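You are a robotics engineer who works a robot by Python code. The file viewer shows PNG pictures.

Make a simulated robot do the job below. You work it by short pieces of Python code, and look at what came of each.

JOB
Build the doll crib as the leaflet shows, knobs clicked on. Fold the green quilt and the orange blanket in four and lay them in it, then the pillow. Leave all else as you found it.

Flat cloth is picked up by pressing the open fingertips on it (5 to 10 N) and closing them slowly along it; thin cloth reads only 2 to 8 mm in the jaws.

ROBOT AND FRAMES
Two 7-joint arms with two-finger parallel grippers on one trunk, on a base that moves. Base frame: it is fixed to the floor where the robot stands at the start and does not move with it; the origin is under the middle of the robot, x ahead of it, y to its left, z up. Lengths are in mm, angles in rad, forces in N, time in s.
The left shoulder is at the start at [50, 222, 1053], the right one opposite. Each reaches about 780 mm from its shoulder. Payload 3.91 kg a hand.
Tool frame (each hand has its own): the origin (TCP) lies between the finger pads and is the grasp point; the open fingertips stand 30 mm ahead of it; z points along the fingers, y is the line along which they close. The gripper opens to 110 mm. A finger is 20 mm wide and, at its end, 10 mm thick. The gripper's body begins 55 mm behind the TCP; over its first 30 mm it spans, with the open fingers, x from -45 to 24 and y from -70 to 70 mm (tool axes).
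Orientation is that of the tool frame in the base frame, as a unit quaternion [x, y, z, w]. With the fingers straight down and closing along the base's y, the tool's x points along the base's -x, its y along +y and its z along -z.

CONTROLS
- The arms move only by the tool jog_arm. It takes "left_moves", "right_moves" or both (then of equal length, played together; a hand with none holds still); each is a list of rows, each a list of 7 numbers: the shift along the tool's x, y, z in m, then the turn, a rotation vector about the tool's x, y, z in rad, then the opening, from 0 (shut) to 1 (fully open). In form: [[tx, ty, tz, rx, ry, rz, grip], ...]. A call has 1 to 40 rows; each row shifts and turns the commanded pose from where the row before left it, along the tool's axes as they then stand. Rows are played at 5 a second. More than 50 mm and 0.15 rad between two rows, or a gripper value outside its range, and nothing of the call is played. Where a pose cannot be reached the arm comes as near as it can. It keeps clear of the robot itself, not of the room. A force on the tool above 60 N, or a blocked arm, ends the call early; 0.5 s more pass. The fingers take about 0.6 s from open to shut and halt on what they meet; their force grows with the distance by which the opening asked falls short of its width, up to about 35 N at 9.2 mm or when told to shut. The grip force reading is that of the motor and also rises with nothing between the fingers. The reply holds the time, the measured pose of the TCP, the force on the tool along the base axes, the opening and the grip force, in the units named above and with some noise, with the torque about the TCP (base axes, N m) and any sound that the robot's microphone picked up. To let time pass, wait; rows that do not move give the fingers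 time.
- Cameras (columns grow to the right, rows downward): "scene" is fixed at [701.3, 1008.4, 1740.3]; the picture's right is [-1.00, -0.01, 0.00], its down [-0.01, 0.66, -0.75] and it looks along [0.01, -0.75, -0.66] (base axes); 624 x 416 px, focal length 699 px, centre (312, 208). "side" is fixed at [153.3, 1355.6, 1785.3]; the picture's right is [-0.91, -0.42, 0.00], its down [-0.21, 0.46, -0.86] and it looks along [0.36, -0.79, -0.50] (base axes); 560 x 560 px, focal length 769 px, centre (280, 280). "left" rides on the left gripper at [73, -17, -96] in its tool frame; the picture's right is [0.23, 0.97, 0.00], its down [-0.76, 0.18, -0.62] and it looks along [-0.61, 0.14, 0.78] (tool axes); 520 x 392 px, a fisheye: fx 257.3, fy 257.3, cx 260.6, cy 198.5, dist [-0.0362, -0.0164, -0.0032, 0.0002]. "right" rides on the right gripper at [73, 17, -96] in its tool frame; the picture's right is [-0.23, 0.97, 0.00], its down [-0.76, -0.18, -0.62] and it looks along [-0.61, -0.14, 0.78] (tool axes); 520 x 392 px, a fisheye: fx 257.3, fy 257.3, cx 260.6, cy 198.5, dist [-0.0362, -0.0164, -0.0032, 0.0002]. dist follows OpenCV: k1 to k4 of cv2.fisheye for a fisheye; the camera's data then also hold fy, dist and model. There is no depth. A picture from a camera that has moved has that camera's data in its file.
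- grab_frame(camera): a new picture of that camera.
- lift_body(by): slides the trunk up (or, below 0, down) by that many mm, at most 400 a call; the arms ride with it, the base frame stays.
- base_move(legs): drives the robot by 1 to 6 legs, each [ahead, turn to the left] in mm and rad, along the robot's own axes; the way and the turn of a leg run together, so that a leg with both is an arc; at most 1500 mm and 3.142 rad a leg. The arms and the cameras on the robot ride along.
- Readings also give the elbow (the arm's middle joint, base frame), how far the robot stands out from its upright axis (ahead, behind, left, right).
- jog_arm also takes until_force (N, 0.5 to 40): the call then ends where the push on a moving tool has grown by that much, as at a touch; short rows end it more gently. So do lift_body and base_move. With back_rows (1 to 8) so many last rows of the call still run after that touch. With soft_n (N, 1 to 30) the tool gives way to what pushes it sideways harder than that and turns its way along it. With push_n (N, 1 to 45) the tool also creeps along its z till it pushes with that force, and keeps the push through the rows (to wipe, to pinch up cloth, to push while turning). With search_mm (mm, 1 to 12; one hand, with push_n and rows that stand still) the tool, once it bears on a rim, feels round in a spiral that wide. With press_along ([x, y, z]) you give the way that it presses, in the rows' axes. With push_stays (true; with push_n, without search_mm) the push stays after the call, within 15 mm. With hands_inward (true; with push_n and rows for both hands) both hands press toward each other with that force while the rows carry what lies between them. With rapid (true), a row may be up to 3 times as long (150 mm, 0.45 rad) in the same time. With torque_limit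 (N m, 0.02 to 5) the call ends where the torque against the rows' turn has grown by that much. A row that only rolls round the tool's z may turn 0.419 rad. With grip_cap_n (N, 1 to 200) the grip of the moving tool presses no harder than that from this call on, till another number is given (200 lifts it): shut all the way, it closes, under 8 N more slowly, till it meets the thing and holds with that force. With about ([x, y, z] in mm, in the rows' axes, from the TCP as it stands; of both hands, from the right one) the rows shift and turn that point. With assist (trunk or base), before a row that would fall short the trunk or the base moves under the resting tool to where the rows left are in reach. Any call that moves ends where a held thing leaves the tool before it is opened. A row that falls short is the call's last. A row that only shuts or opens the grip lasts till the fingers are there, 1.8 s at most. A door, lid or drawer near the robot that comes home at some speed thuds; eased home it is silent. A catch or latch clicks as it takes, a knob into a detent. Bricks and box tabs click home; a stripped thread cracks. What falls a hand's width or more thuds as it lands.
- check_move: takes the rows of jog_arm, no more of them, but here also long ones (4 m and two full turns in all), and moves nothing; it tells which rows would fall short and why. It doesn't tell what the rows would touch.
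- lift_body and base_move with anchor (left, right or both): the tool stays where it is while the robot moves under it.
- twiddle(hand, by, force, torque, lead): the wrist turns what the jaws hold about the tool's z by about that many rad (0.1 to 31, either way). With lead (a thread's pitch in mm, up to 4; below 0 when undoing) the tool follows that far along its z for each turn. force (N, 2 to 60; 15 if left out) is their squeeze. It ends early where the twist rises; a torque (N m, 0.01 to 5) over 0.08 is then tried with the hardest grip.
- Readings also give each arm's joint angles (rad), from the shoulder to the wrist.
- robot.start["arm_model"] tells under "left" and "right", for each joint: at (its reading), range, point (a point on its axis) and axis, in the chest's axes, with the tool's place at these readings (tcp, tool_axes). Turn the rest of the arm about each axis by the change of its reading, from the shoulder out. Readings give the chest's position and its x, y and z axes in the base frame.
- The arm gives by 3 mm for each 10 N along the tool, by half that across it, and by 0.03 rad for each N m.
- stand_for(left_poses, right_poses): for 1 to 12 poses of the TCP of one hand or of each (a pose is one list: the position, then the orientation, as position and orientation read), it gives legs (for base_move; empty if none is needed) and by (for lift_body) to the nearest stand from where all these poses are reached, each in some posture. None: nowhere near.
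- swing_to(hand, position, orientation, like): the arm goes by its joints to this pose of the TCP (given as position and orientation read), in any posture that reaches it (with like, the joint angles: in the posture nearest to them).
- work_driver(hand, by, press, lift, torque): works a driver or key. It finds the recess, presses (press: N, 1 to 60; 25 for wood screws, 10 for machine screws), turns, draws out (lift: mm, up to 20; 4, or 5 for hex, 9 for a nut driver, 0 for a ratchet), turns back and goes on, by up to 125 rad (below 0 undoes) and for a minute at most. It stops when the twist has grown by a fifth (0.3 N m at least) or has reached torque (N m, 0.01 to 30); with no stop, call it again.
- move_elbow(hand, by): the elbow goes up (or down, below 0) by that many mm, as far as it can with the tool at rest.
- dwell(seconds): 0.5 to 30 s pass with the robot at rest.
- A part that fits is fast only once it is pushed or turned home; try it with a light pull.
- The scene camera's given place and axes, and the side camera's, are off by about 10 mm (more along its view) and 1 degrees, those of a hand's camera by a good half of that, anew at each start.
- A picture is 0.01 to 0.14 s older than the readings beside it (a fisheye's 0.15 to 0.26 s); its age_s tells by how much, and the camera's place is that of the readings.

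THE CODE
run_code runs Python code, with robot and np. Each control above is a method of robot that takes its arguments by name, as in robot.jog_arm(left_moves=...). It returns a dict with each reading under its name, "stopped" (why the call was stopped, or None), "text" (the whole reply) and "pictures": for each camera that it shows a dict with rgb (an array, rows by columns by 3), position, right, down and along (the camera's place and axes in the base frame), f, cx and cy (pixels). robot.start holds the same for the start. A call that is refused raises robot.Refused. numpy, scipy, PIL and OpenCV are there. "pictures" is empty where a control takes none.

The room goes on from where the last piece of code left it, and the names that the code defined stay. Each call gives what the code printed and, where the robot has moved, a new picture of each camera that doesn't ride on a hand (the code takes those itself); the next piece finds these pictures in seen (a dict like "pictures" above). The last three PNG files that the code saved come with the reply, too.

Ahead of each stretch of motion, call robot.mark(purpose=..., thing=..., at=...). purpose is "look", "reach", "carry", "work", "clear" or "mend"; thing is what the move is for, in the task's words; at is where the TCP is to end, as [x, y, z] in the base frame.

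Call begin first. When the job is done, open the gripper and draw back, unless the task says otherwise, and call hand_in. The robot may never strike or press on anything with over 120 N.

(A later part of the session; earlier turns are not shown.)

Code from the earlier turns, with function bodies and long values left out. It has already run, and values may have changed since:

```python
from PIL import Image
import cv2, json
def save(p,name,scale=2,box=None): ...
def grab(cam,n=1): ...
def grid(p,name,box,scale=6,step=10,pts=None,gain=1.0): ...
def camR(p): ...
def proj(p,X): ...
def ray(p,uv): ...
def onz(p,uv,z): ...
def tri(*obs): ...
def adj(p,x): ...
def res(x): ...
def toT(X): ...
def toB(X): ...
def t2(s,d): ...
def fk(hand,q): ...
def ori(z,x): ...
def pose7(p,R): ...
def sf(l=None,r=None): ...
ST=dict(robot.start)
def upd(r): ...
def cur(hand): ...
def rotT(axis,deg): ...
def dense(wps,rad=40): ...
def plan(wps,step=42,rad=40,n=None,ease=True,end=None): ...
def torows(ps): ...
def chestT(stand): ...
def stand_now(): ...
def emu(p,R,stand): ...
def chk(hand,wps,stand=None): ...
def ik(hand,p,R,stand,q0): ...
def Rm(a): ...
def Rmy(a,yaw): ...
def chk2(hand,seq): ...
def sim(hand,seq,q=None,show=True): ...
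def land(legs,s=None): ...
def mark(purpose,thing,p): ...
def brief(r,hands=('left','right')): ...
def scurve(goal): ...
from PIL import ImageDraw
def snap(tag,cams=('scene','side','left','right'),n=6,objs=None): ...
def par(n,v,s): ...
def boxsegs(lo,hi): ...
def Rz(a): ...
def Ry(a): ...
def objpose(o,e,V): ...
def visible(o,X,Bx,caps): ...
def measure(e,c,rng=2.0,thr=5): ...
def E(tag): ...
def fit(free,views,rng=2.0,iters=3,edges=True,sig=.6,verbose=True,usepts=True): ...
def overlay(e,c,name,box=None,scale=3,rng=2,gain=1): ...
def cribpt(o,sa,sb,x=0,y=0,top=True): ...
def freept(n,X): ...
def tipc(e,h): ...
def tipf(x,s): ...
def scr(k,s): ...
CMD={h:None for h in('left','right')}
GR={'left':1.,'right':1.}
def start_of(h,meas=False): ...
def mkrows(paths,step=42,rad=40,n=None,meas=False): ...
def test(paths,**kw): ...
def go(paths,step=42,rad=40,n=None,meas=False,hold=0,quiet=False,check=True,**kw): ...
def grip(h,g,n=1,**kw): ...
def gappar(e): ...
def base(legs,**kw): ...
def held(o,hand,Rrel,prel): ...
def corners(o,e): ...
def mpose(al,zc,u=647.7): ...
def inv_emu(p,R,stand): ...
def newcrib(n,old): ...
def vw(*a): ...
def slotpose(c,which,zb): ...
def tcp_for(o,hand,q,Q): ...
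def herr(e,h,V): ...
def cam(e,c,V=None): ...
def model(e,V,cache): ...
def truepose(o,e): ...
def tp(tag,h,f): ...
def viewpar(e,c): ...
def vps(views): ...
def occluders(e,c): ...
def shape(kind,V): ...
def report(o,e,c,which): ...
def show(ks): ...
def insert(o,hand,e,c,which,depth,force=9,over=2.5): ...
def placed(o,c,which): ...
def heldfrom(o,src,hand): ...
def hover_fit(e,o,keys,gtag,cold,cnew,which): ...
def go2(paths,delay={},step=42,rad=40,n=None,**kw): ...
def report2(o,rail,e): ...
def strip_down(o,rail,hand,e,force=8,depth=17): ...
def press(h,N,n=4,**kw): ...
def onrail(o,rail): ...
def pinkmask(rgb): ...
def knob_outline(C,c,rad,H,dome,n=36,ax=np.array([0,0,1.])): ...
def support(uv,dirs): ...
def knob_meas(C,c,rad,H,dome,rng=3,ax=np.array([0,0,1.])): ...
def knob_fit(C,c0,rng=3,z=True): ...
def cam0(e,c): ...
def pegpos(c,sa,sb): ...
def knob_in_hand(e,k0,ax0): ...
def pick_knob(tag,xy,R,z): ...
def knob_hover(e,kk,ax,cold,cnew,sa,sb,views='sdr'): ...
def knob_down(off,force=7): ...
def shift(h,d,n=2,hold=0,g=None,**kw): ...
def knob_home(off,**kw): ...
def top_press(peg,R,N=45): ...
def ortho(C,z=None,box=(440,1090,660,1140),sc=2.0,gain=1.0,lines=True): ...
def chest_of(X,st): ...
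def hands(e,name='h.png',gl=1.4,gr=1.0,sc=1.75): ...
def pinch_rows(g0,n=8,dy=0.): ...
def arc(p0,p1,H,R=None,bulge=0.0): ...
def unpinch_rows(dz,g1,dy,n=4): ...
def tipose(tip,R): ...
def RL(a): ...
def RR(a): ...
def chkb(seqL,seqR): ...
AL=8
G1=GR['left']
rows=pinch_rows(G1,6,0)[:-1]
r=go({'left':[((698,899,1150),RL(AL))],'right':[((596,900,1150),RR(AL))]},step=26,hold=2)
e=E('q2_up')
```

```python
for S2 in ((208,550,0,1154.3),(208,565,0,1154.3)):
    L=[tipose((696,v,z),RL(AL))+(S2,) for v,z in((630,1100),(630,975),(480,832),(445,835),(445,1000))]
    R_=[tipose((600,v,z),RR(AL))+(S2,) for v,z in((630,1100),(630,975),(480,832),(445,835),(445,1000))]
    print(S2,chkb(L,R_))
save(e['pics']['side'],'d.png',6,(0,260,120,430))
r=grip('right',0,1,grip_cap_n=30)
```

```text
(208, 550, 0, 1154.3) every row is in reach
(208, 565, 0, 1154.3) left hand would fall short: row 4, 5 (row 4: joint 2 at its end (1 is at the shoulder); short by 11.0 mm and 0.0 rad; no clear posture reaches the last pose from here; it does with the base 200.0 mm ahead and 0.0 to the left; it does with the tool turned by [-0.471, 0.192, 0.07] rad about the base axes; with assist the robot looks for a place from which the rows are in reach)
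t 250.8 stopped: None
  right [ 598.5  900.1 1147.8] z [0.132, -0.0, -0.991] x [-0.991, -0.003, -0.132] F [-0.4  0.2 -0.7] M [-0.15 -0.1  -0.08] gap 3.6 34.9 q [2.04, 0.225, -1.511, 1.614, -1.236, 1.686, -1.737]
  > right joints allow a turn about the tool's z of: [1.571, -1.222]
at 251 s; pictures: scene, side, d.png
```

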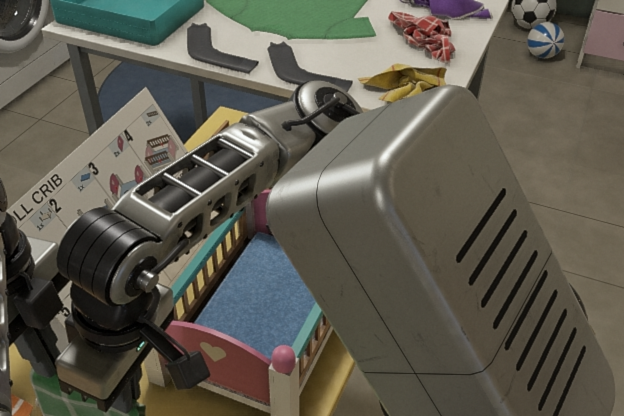

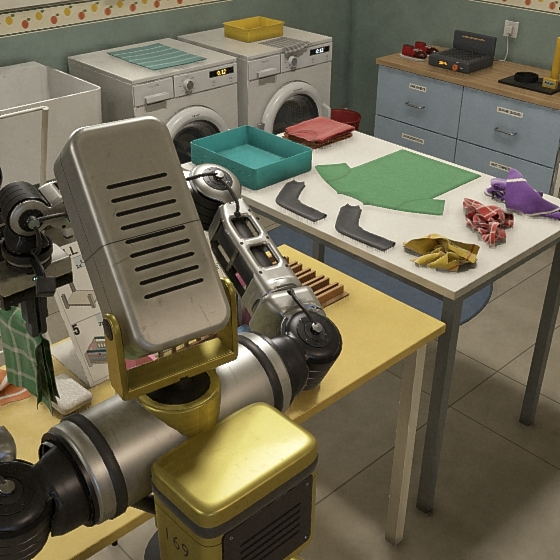

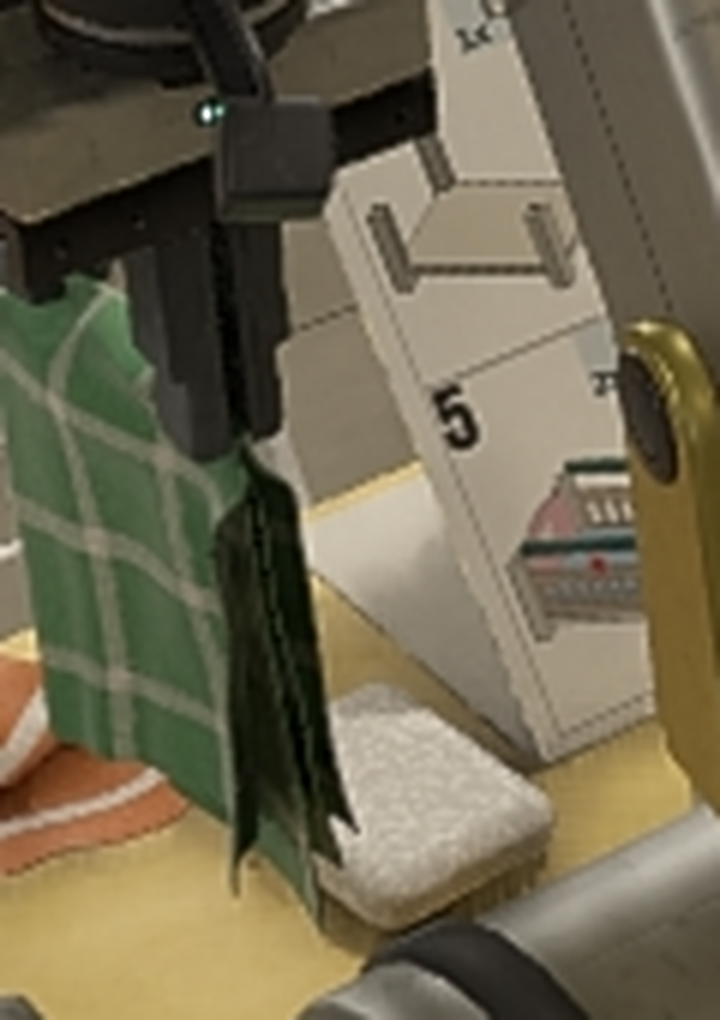

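```python
def goto(u1,v1,h1=0,back=False):
    u,v,h,z=stand_now();ang=np.degrees(np.arctan2(v1-v,u1-u));d=np.hypot(v1-v,u1-u)
    if back: ang=(ang+360)%360-180;d=-d
    return base([[0,float(np.radians(ang-h))],[float(d),0],[0,float(np.radians(h1-ang))]])
mark('carry','green quilt',(596,480,862))
r=goto(208,545)
snap('q2_S2');e=E('q2_S2');hands(e)
```

```text
t 260.9 stopped: None
  left [ 702.2  555.5 1149. ] z [-0.14, -0.001, -0.99] x [0.99, 0.024, -0.14] F [-0.7  1.4  1.5] M [-0.1  -0.1   0.01] gap 2.4 22.9 q [1.927, 0.024, -1.536, 0.867, 1.936, -1.92, -2.215]
  right [ 602.2  556.  1147.6] z [0.132, 0.001, -0.991] x [-0.991, -0.024, -0.132] F [-1.3  0.9  0.2] M [-0.24 -0.14  0.01] gap 3.4 35.2 q [2.039, 0.223, -1.511, 1.613, -1.236, 1.686, -1.735]
[ 208.9  541.     0.7 1154.2]
at 263 s; pictures: scene, side, h.png
```

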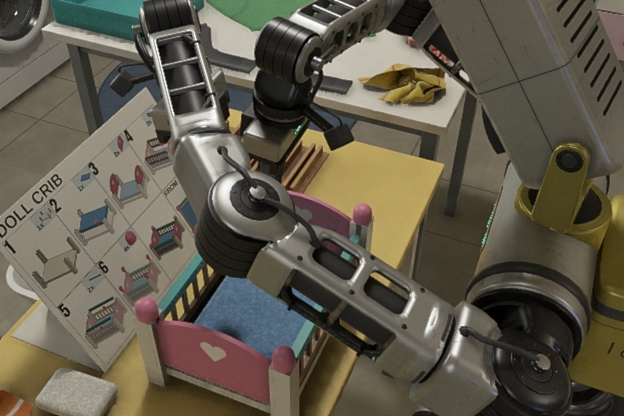

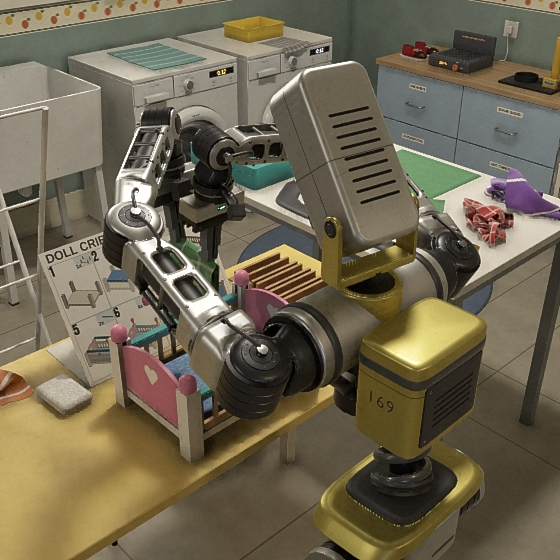

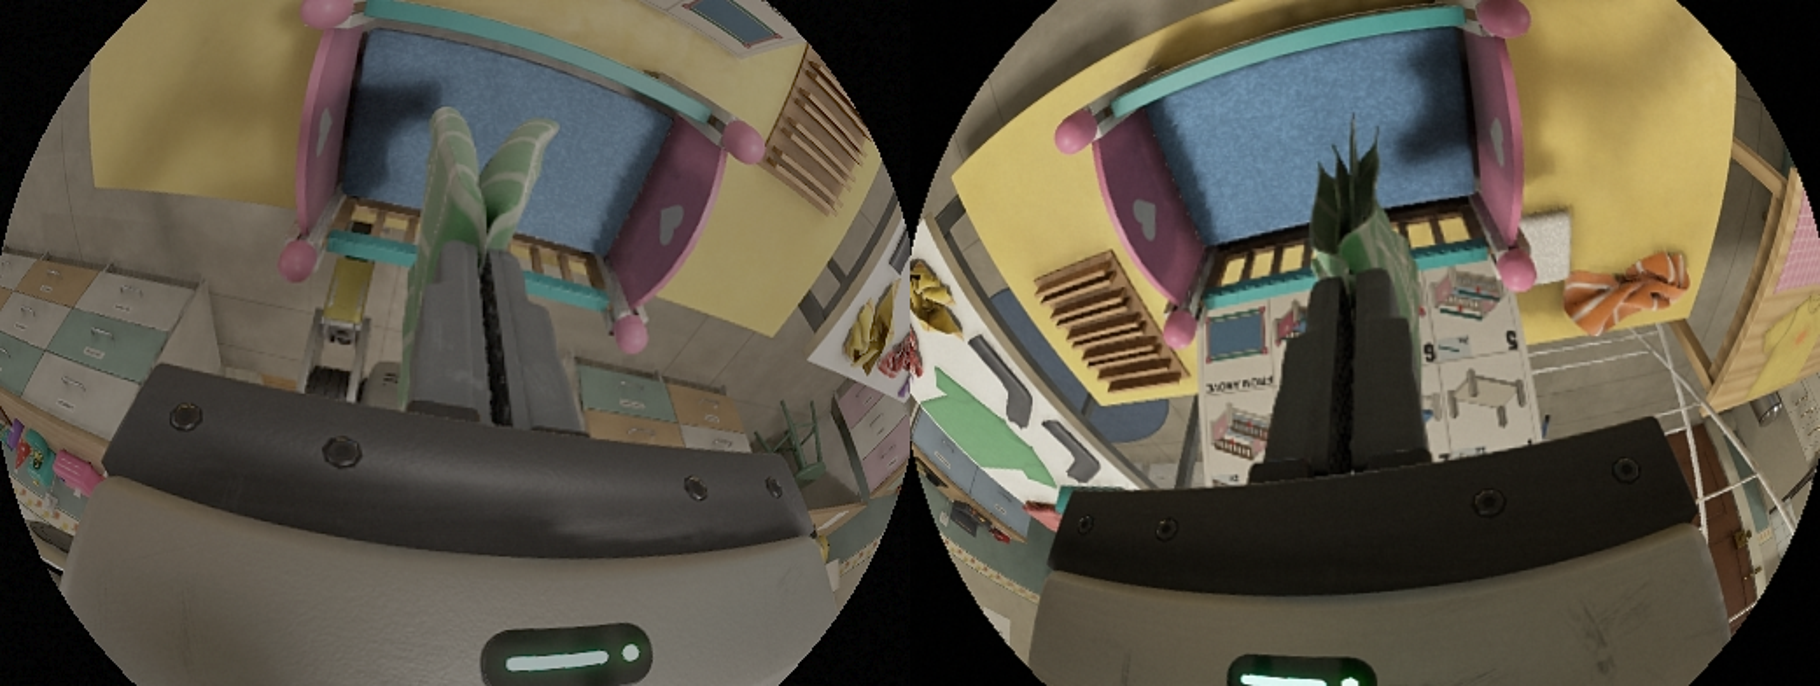

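```python
W=[(625,1062),(637,1022),(612,1001),(585,986),(530,932),(488,888),(466,872)]
mark('carry','green quilt',(596,466,872))
r=go({'left':[((698.5,v,z),RL(AL)) for v,z in W[:2]],'right':[((596,v,z),RR(AL)) for v,z in W[:2]]},step=24,rad=15,meas=True,hold=1)
snap('q2_low');e=E('q2_low');hands(e)
```

```text
t 264.9 stopped: None
  left [ 698.2  637.7 1021.8] z [-0.141, 0.003, -0.99] x [0.99, 0.003, -0.141] F [-0.7  0.4  3.1] M [ 0.04 -0.18  0.11] gap 2.4 22.9 q [1.714, 0.367, -1.611, 1.309, 1.808, -1.703, -2.199]
  right [ 595.7  637.3 1021.9] z [0.139, -0.001, -0.99] x [-0.99, -0.001, -0.139] F [-0.3 -0.7  0.9] M [-0.01 -0.04  0.06] gap 3.4 35.4 q [1.847, -0.026, -1.672, 1.552, -1.433, 1.473, -1.567]
  > left joints allow a turn about the tool's z of: [0.698, -5.585]
  > right joints allow a turn about the tool's z of: [4.887, -1.396]
at 267 s; pictures: scene, side, h.png
```

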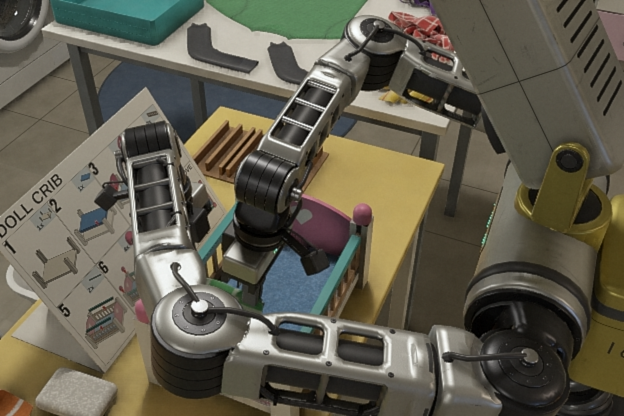

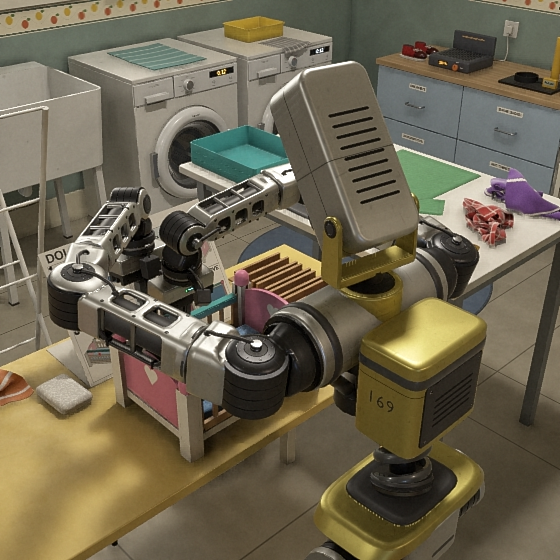

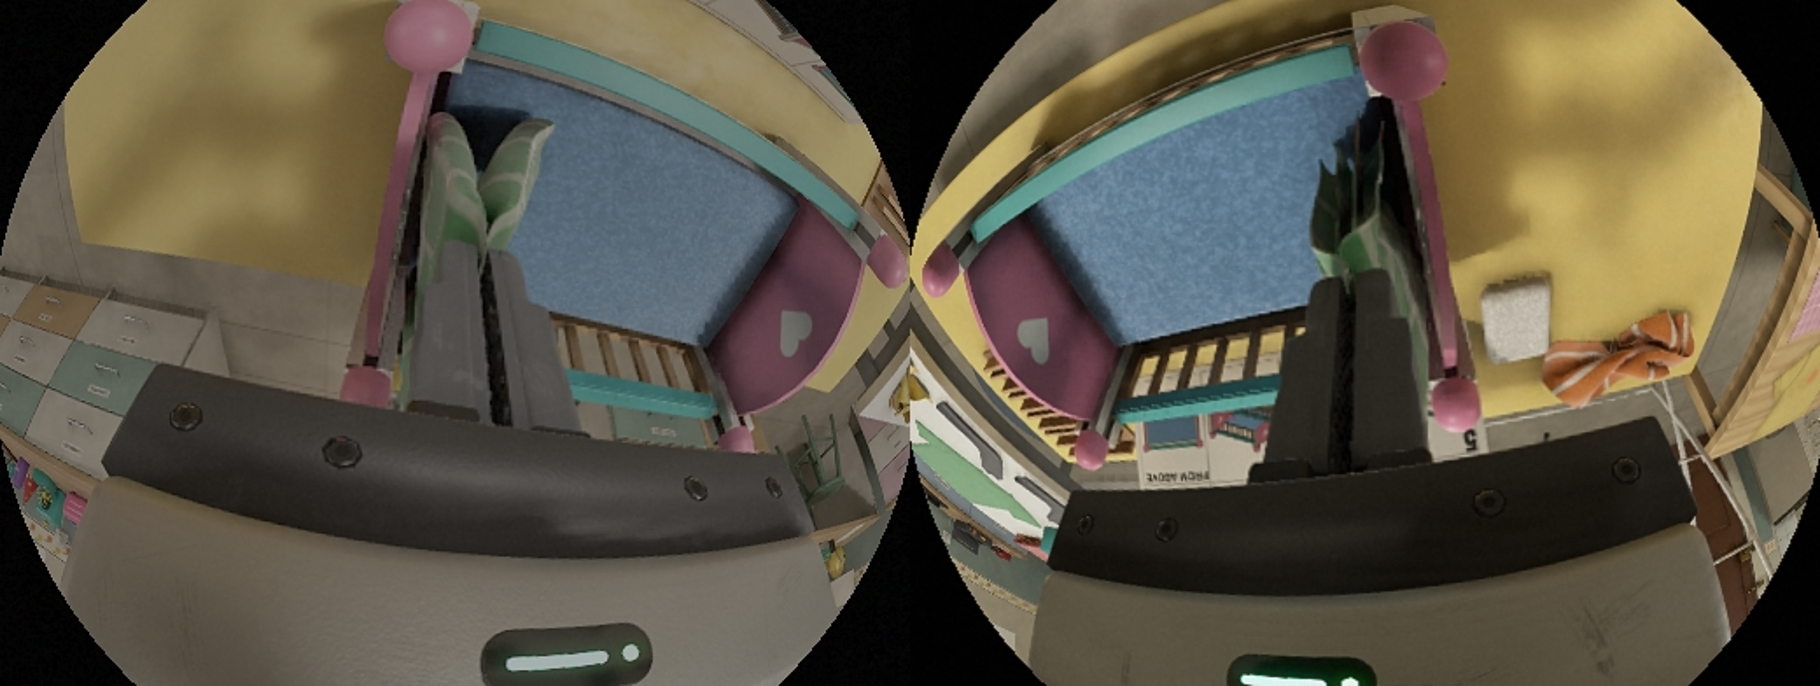

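```python
W=[(632,1009),(578,990),(545,962)]
r=go({'left':[((698.5,v,z),RL(AL)) for v,z in W],'right':[((596,v,z),RR(AL)) for v,z in W]},step=16,rad=8)
snap('q2_mid');e=E('q2_mid');hands(e)
```

```text
t 269.0 stopped: None
  left [698.2 545.1 962.4] z [-0.141, 0.005, -0.99] x [0.99, 0.004, -0.141] F [1.  0.6 2.8] M [-0.01  0.33  0.16] gap 2.4 23.0 q [1.609, 0.096, -1.651, 1.119, 1.754, -1.599, -2.133]
  right [595.4 545.6 961.5] z [0.139, -0.001, -0.99] x [-0.99, -0.003, -0.139] F [-0.5 -0.1  0.9] M [-0.06  0.04  0.08] gap 3.4 34.6 q [1.78, 0.264, -1.801, 1.862, -1.567, 1.351, -1.541]
  > left joints allow a turn about the tool's z of: [0.873, -5.236]
  > right joints allow a turn about the tool's z of: [4.538, -1.396]
at 269 s; pictures: scene, side, h.png
```

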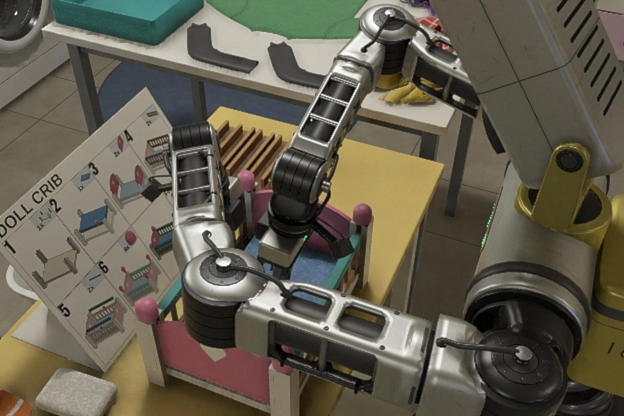

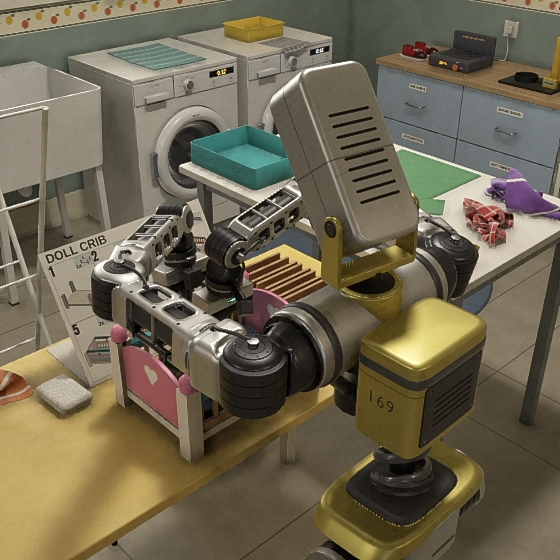

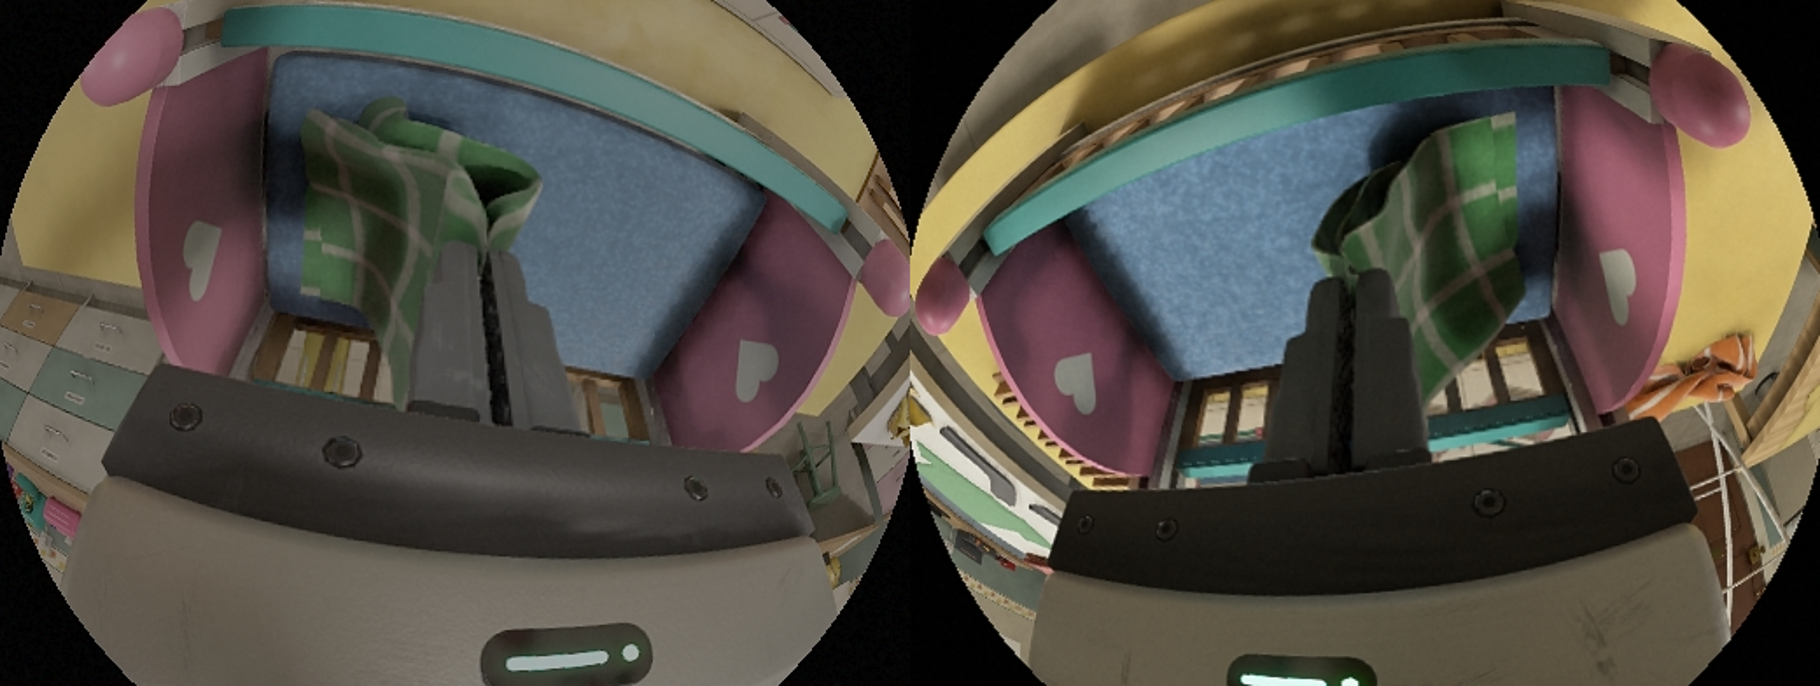

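```python
W=[(500,908),(474,880),(466,873)]
r=go({'left':[((698.5,v,z),RL(AL)) for v,z in W],'right':[((596,v,z),RR(AL)) for v,z in W]},step=17,rad=8,hold=1)
snap('q2_down');e=E('q2_down');hands(e)
```

```text
t 271.3 stopped: None
  left [697.5 466.7 874.1] z [-0.14, 0.007, -0.99] x [0.99, 0.004, -0.14] F [0.4 0.9 4.3] M [-0.07  0.19  0.08] gap 2.4 23.1 q [1.419, -0.229, -1.707, 0.703, 1.662, -1.482, -2.222]
  right [596.3 467.2 873.6] z [0.14, -0.001, -0.99] x [-0.99, -0.003, -0.14] F [1.  1.3 2.9] M [-0.09  0.05  0.13] gap 3.4 34.3 q [1.635, 0.483, -1.983, 1.979, -1.824, 1.192, -1.574]
  > left joints allow a turn about the tool's z of: [0.698, -5.236]
  > right joints allow a turn about the tool's z of: [4.712, -1.396]
at 271 s; pictures: scene, side, h.png
```

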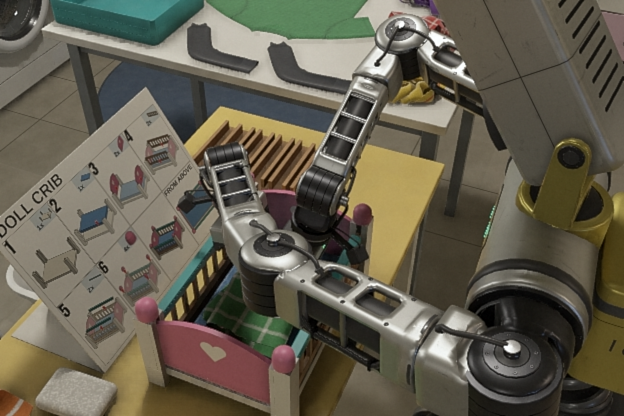

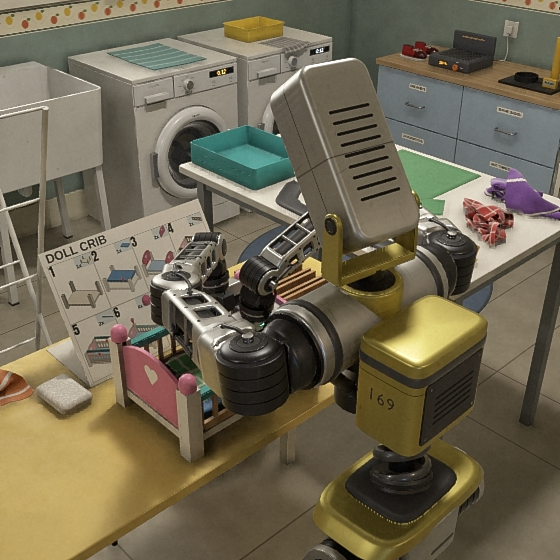

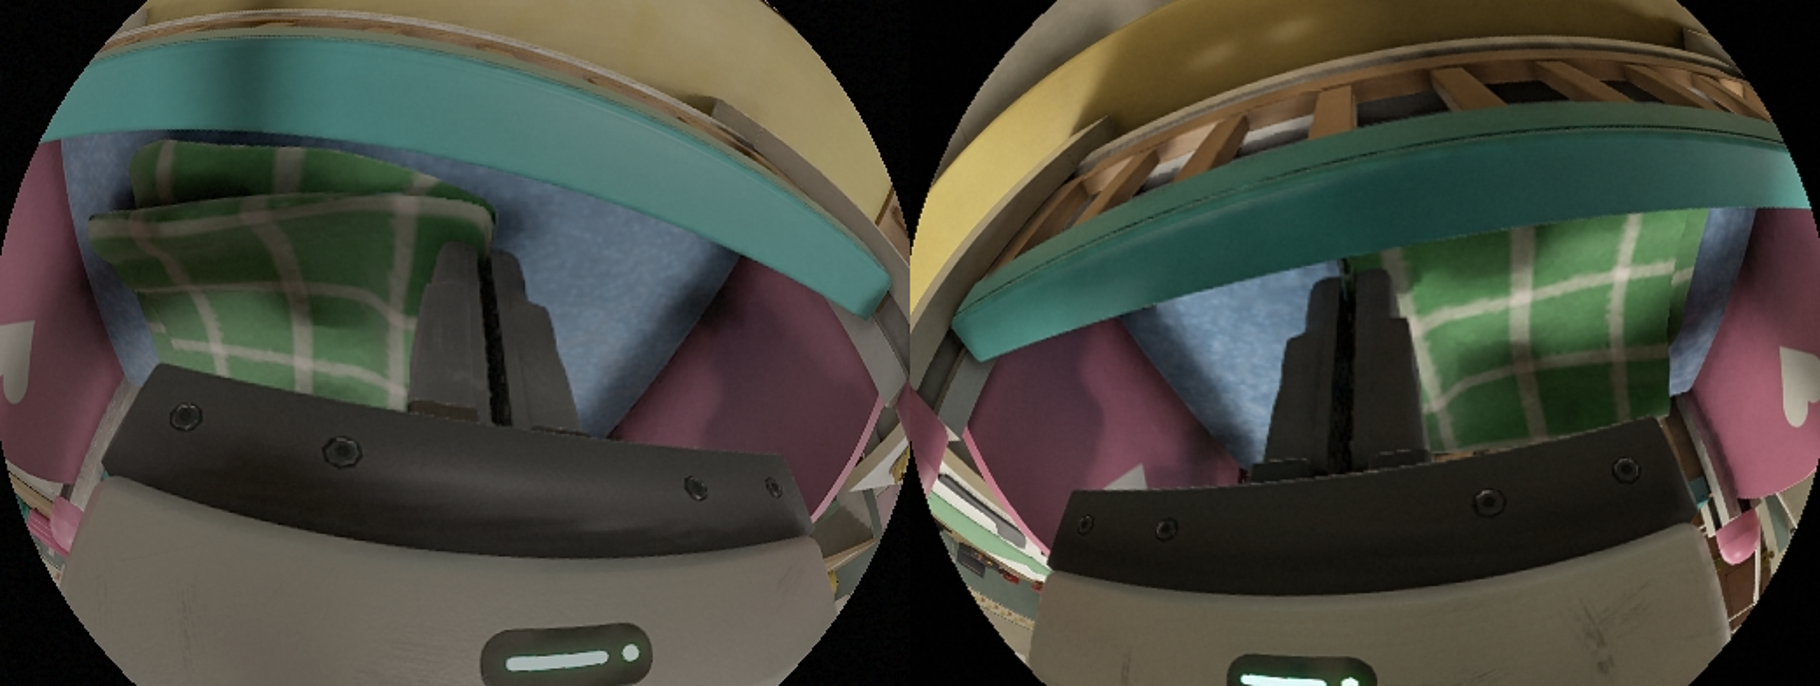

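```python
mark('clear','green quilt',(596,470,990))
W=[(462,873,.12),(452,873,.26),(441,874,.28),(440,890,.28)]
r=go({'left':[((698,v,z),RL(AL),g) for v,z,g in W],'right':[((596,v,z),RR(AL),g) for v,z,g in W]},step=9,rad=4,grip_cap_n=200)
snap('q2_open');e=E('q2_open');hands(e)
```

```text
t 272.8 stopped: None
  left [697.2 440.5 889.7] z [-0.137, 0.002, -0.991] x [0.991, 0.003, -0.137] F [0.  0.  0.5] M [ 0.01  0.04 -0.12] gap 30.5 0.1 q [1.433, -0.34, -1.676, 0.555, 1.658, -1.518, -2.258]
  right [595.8 440.9 889.7] z [0.14, 0.001, -0.99] x [-0.99, -0.003, -0.14] F [-0.5 -0.9 -0.1] M [ 0.04 -0.09 -0.18] gap 30.5 0.1 q [1.679, 0.583, -1.979, 2.042, -1.799, 1.206, -1.625]
  > left joints allow a turn about the tool's z of: [0.698, -5.236]
  > right joints allow a turn about the tool's z of: [4.712, -1.396]
at 273 s; pictures: scene, side, h.png
```

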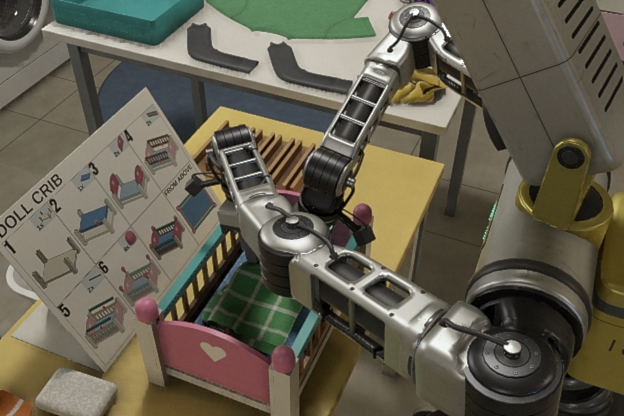

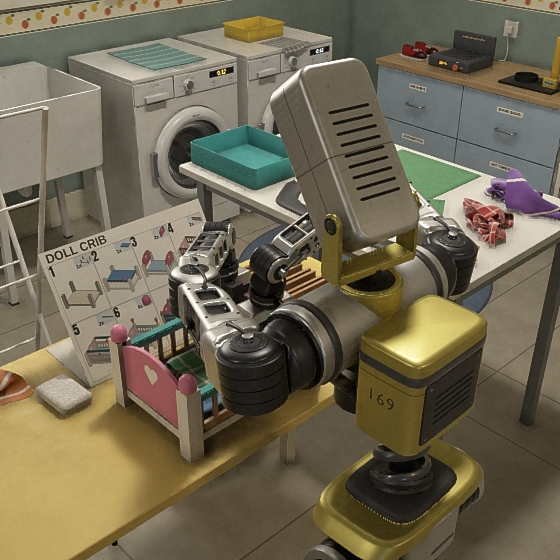

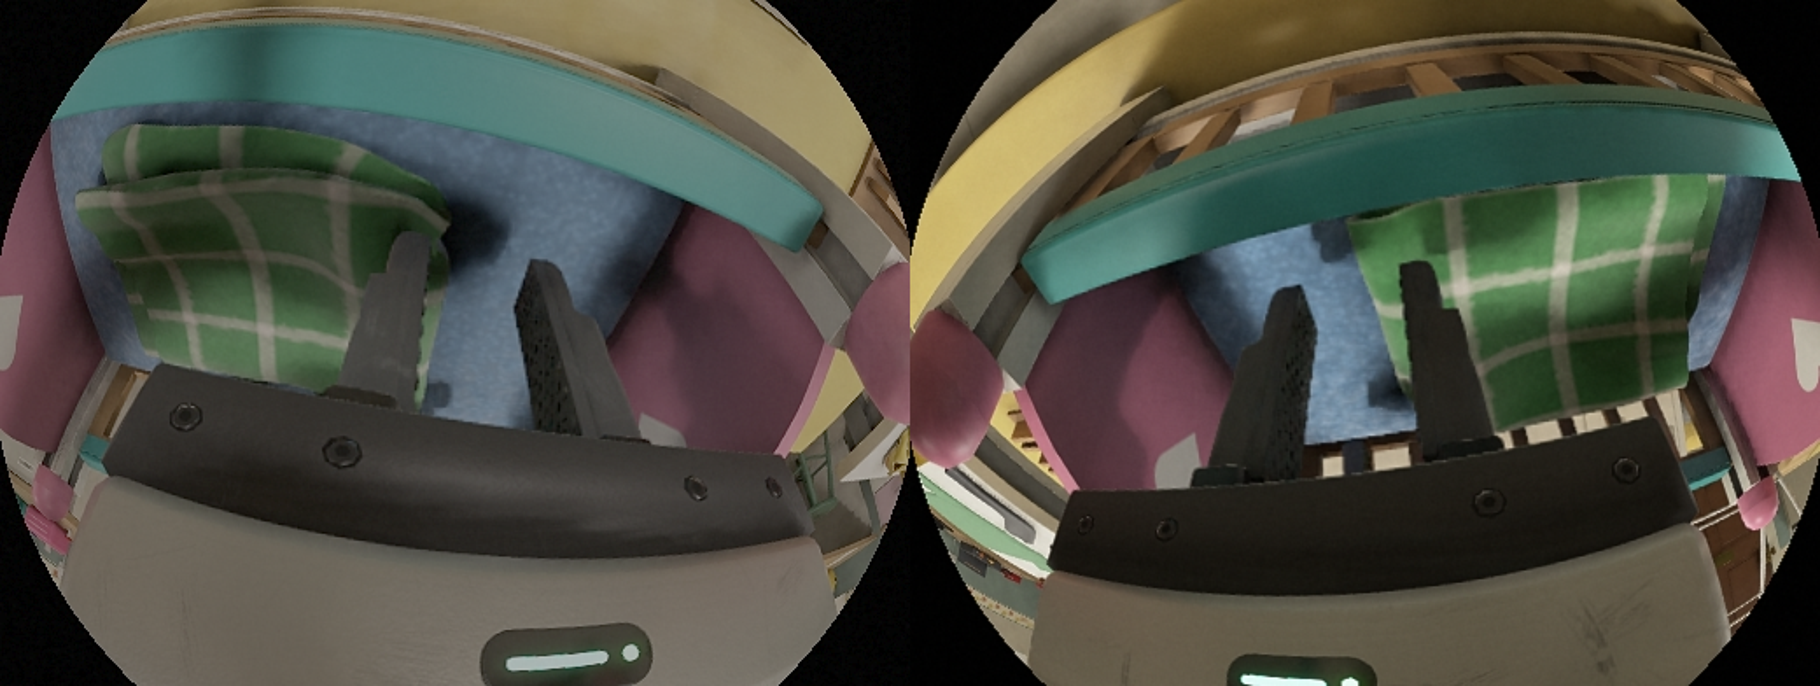

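```python
def look_at(C,X,half=150,px=520,gain=1.0,up=(0,0,1)):
    "pinhole view from the camera's place toward X"
    o=C['position'];a=np.array(X,float)-o;D=np.linalg.norm(a);a/=D
    r_=np.cross(a,up);r_/=np.linalg.norm(r_);d_=np.cross(a,r_)
    s=np.linspace(-half,half,px);A,B=np.meshgrid(s,s)
    P=np.array(X,float)+A.ravel()[:,None]*r_+B.ravel()[:,None]*d_
    uv=proj(C,P);im=cv2.remap(C['rgb'],uv[:,0].reshape(px,px).astype(np.float32),uv[:,1].reshape(px,px).astype(np.float32),cv2.INTER_CUBIC)
    return np.clip(255*(im/255.)**(1/gain),0,255).astype(np.uint8),(np.array(X,float),r_,d_,half,px,o)
def sheet(items,X,name,half=150,px=520,cols=3):
    ims=[];VW={}
    for t,c in items:
        a,vw_=look_at(cam(E(t),c),X,half,px,1.5 if c=='left' else 1.1);VW[t,c]=vw_
        im=Image.fromarray(a);ImageDraw.Draw(im).text((5,5),f"{t} {c} {np.round(vw_[5]).tolist()}",fill=(255,255,255));ims.append(np.array(im))
    while len(ims)%cols: ims.append(np.zeros_like(ims[0]))
    Image.fromarray(np.concatenate([np.concatenate(ims[i:i+cols],1) for i in range(0,len(ims),cols)],0)).save(name);return VW
XB=(965,905,775)
VW=sheet([('predrive','left'),('ctx3_0','left'),('kC_over','left'),('S1','left'),('q1_pre','left'),('q2_S2','right')],XB,'a.png',140,600)
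VW.update(sheet([('s2_grip','left'),('r1_over','left'),('h1_pre','left'),('q2_low','right'),('q1_h2','left'),('q2_S2','side')],XB,'b.png',140,600))
```

```text
at 273 s; pictures: a.png, b.png
```

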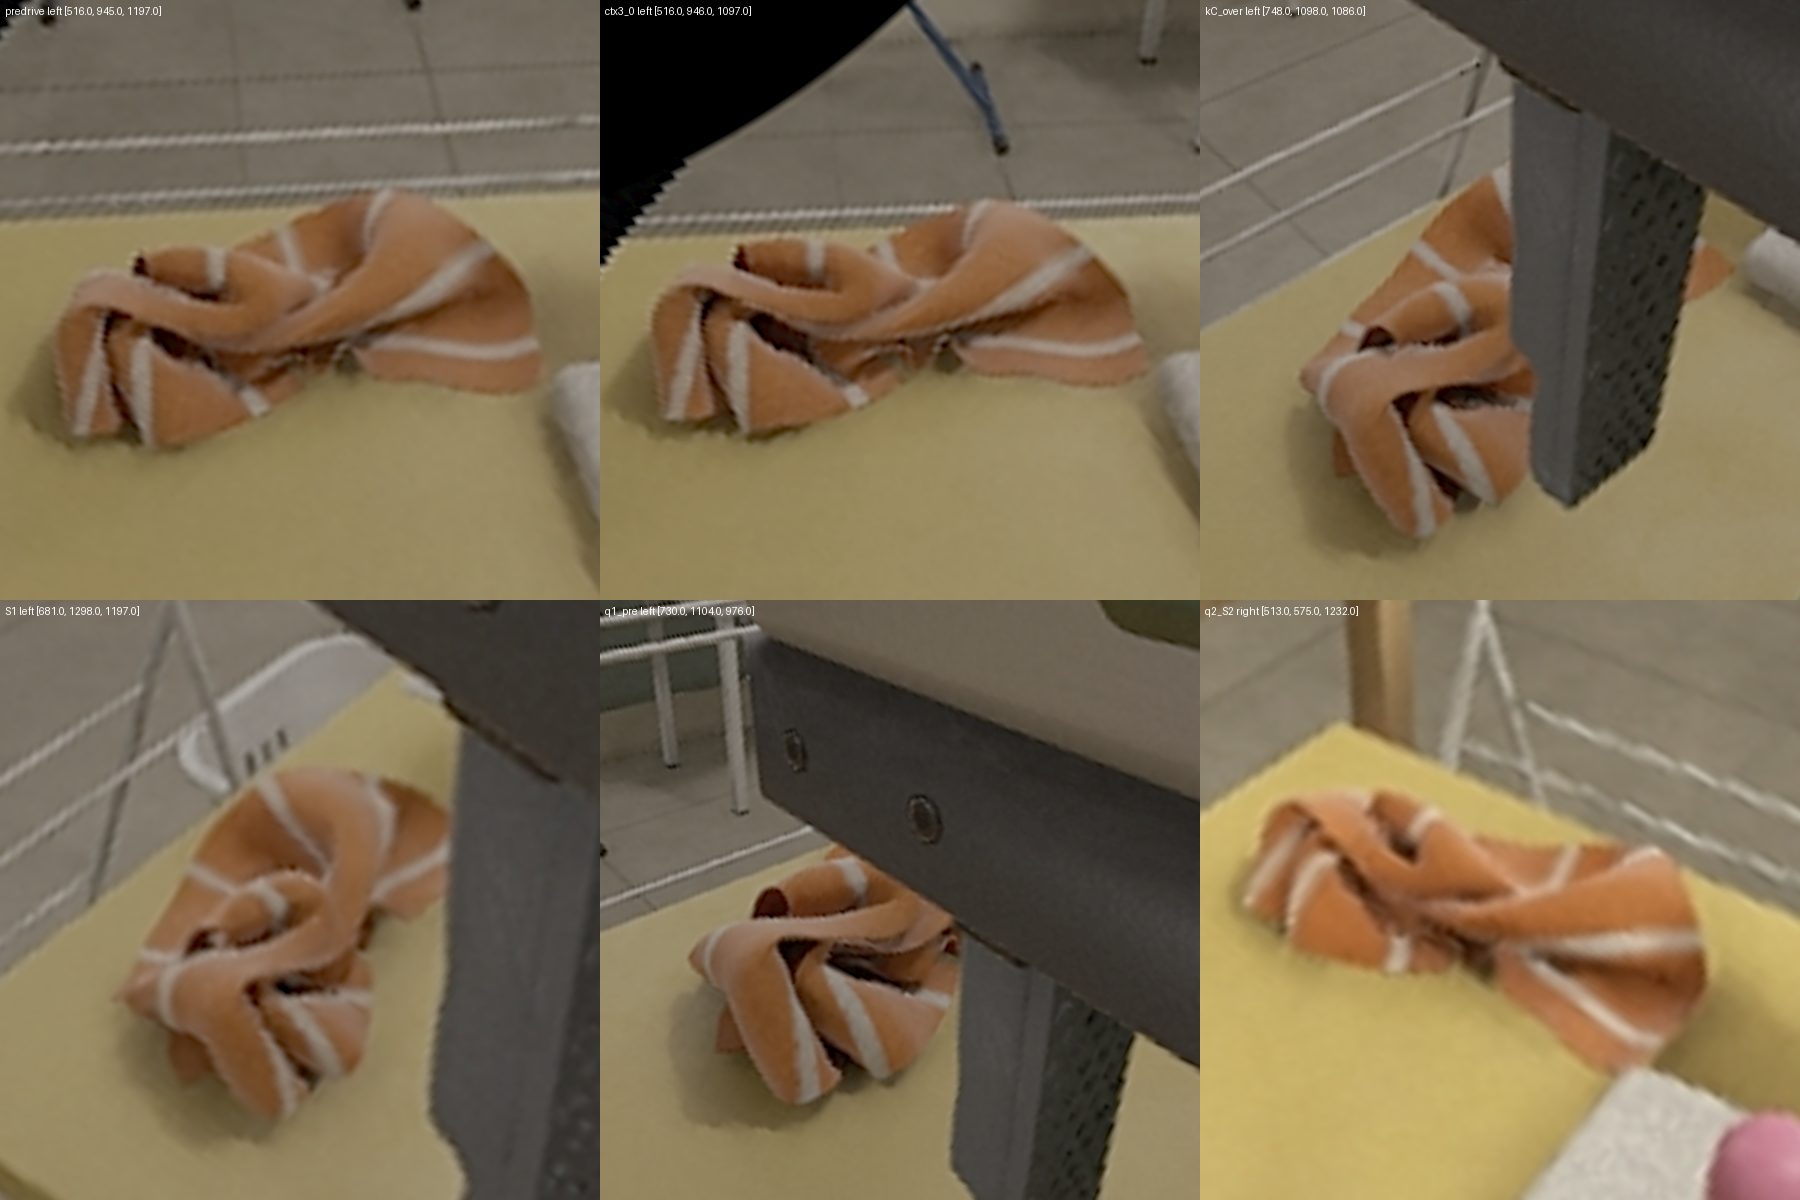

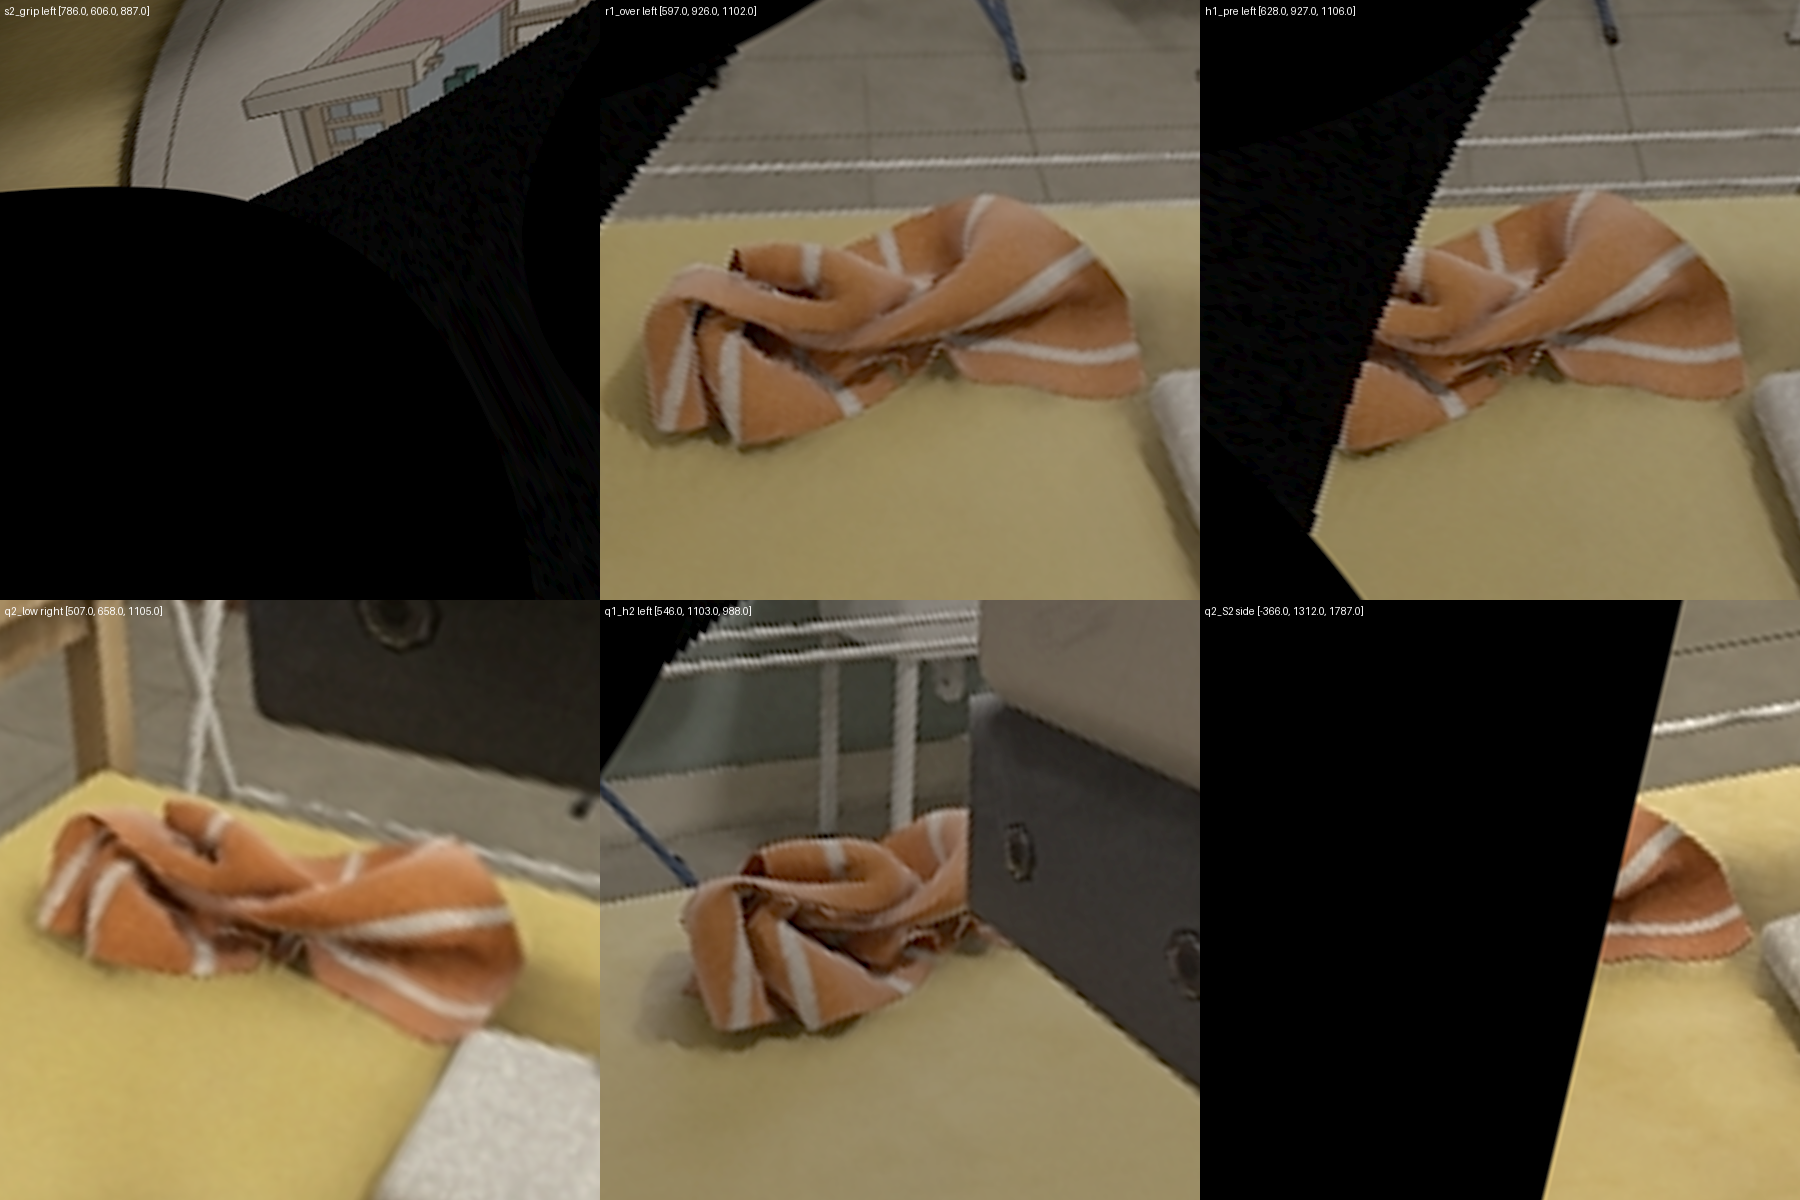

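```python
def vray(vw_,xy):
    X,r_,d_,half,px,o=vw_;P=X+(xy[0]/(px-1)*2-1)*half*r_+(xy[1]/(px-1)*2-1)*half*d_;d=P-o;return o,d/np.linalg.norm(d)
def vtri(*obs):
    A=np.zeros((3,3));b=np.zeros(3);R_=[vray(v,xy) for v,xy in obs]
    for o,d in R_: M=np.eye(3)-np.outer(d,d);A+=M;b+=M@o
    X=np.linalg.solve(A,b);return X.round(1),[round(float(np.linalg.norm(np.cross(X-o,d))),1) for o,d in R_]
def vz(v,xy,z): o,d=vray(v,xy);return (o+d*(z-o[2])/d[2]).round(1)
print('c1',vtri((VW['predrive','left'],(540,388)),(VW['kC_over','left'],(535,268)),(VW['r1_over','left'],(542,392)),(VW['q2_S2','side'],(553,343))))
print('c2',vtri((VW['S1','left'],(113,398)),(VW['kC_over','left'],(101,378)),(VW['q1_pre','left'],(89,362))))
print('c3',vtri((VW['S1','left'],(185,487)),(VW['kC_over','left'],(142,478)),(VW['q1_pre','left'],(117,451))))
V2=sheet([('S1','left'),('kC_over','left'),('q1_pre','left'),('q1_touch','left'),('q1_h4','left'),('q2_up','right')],(975,985,780),'a.png',70,600)
```

```text
c1 (array([906.5, 801.9, 768.6]), [1.7, 1.7, 1.1, 1.6])
c2 (array([999.1, 996.7, 763.3]), [1.6, 2.3, 0.8])
c3 (array([ 946. , 1012.7,  757.7]), [1.5, 2.1, 1.8])
at 273 s; pictures: a.png
```

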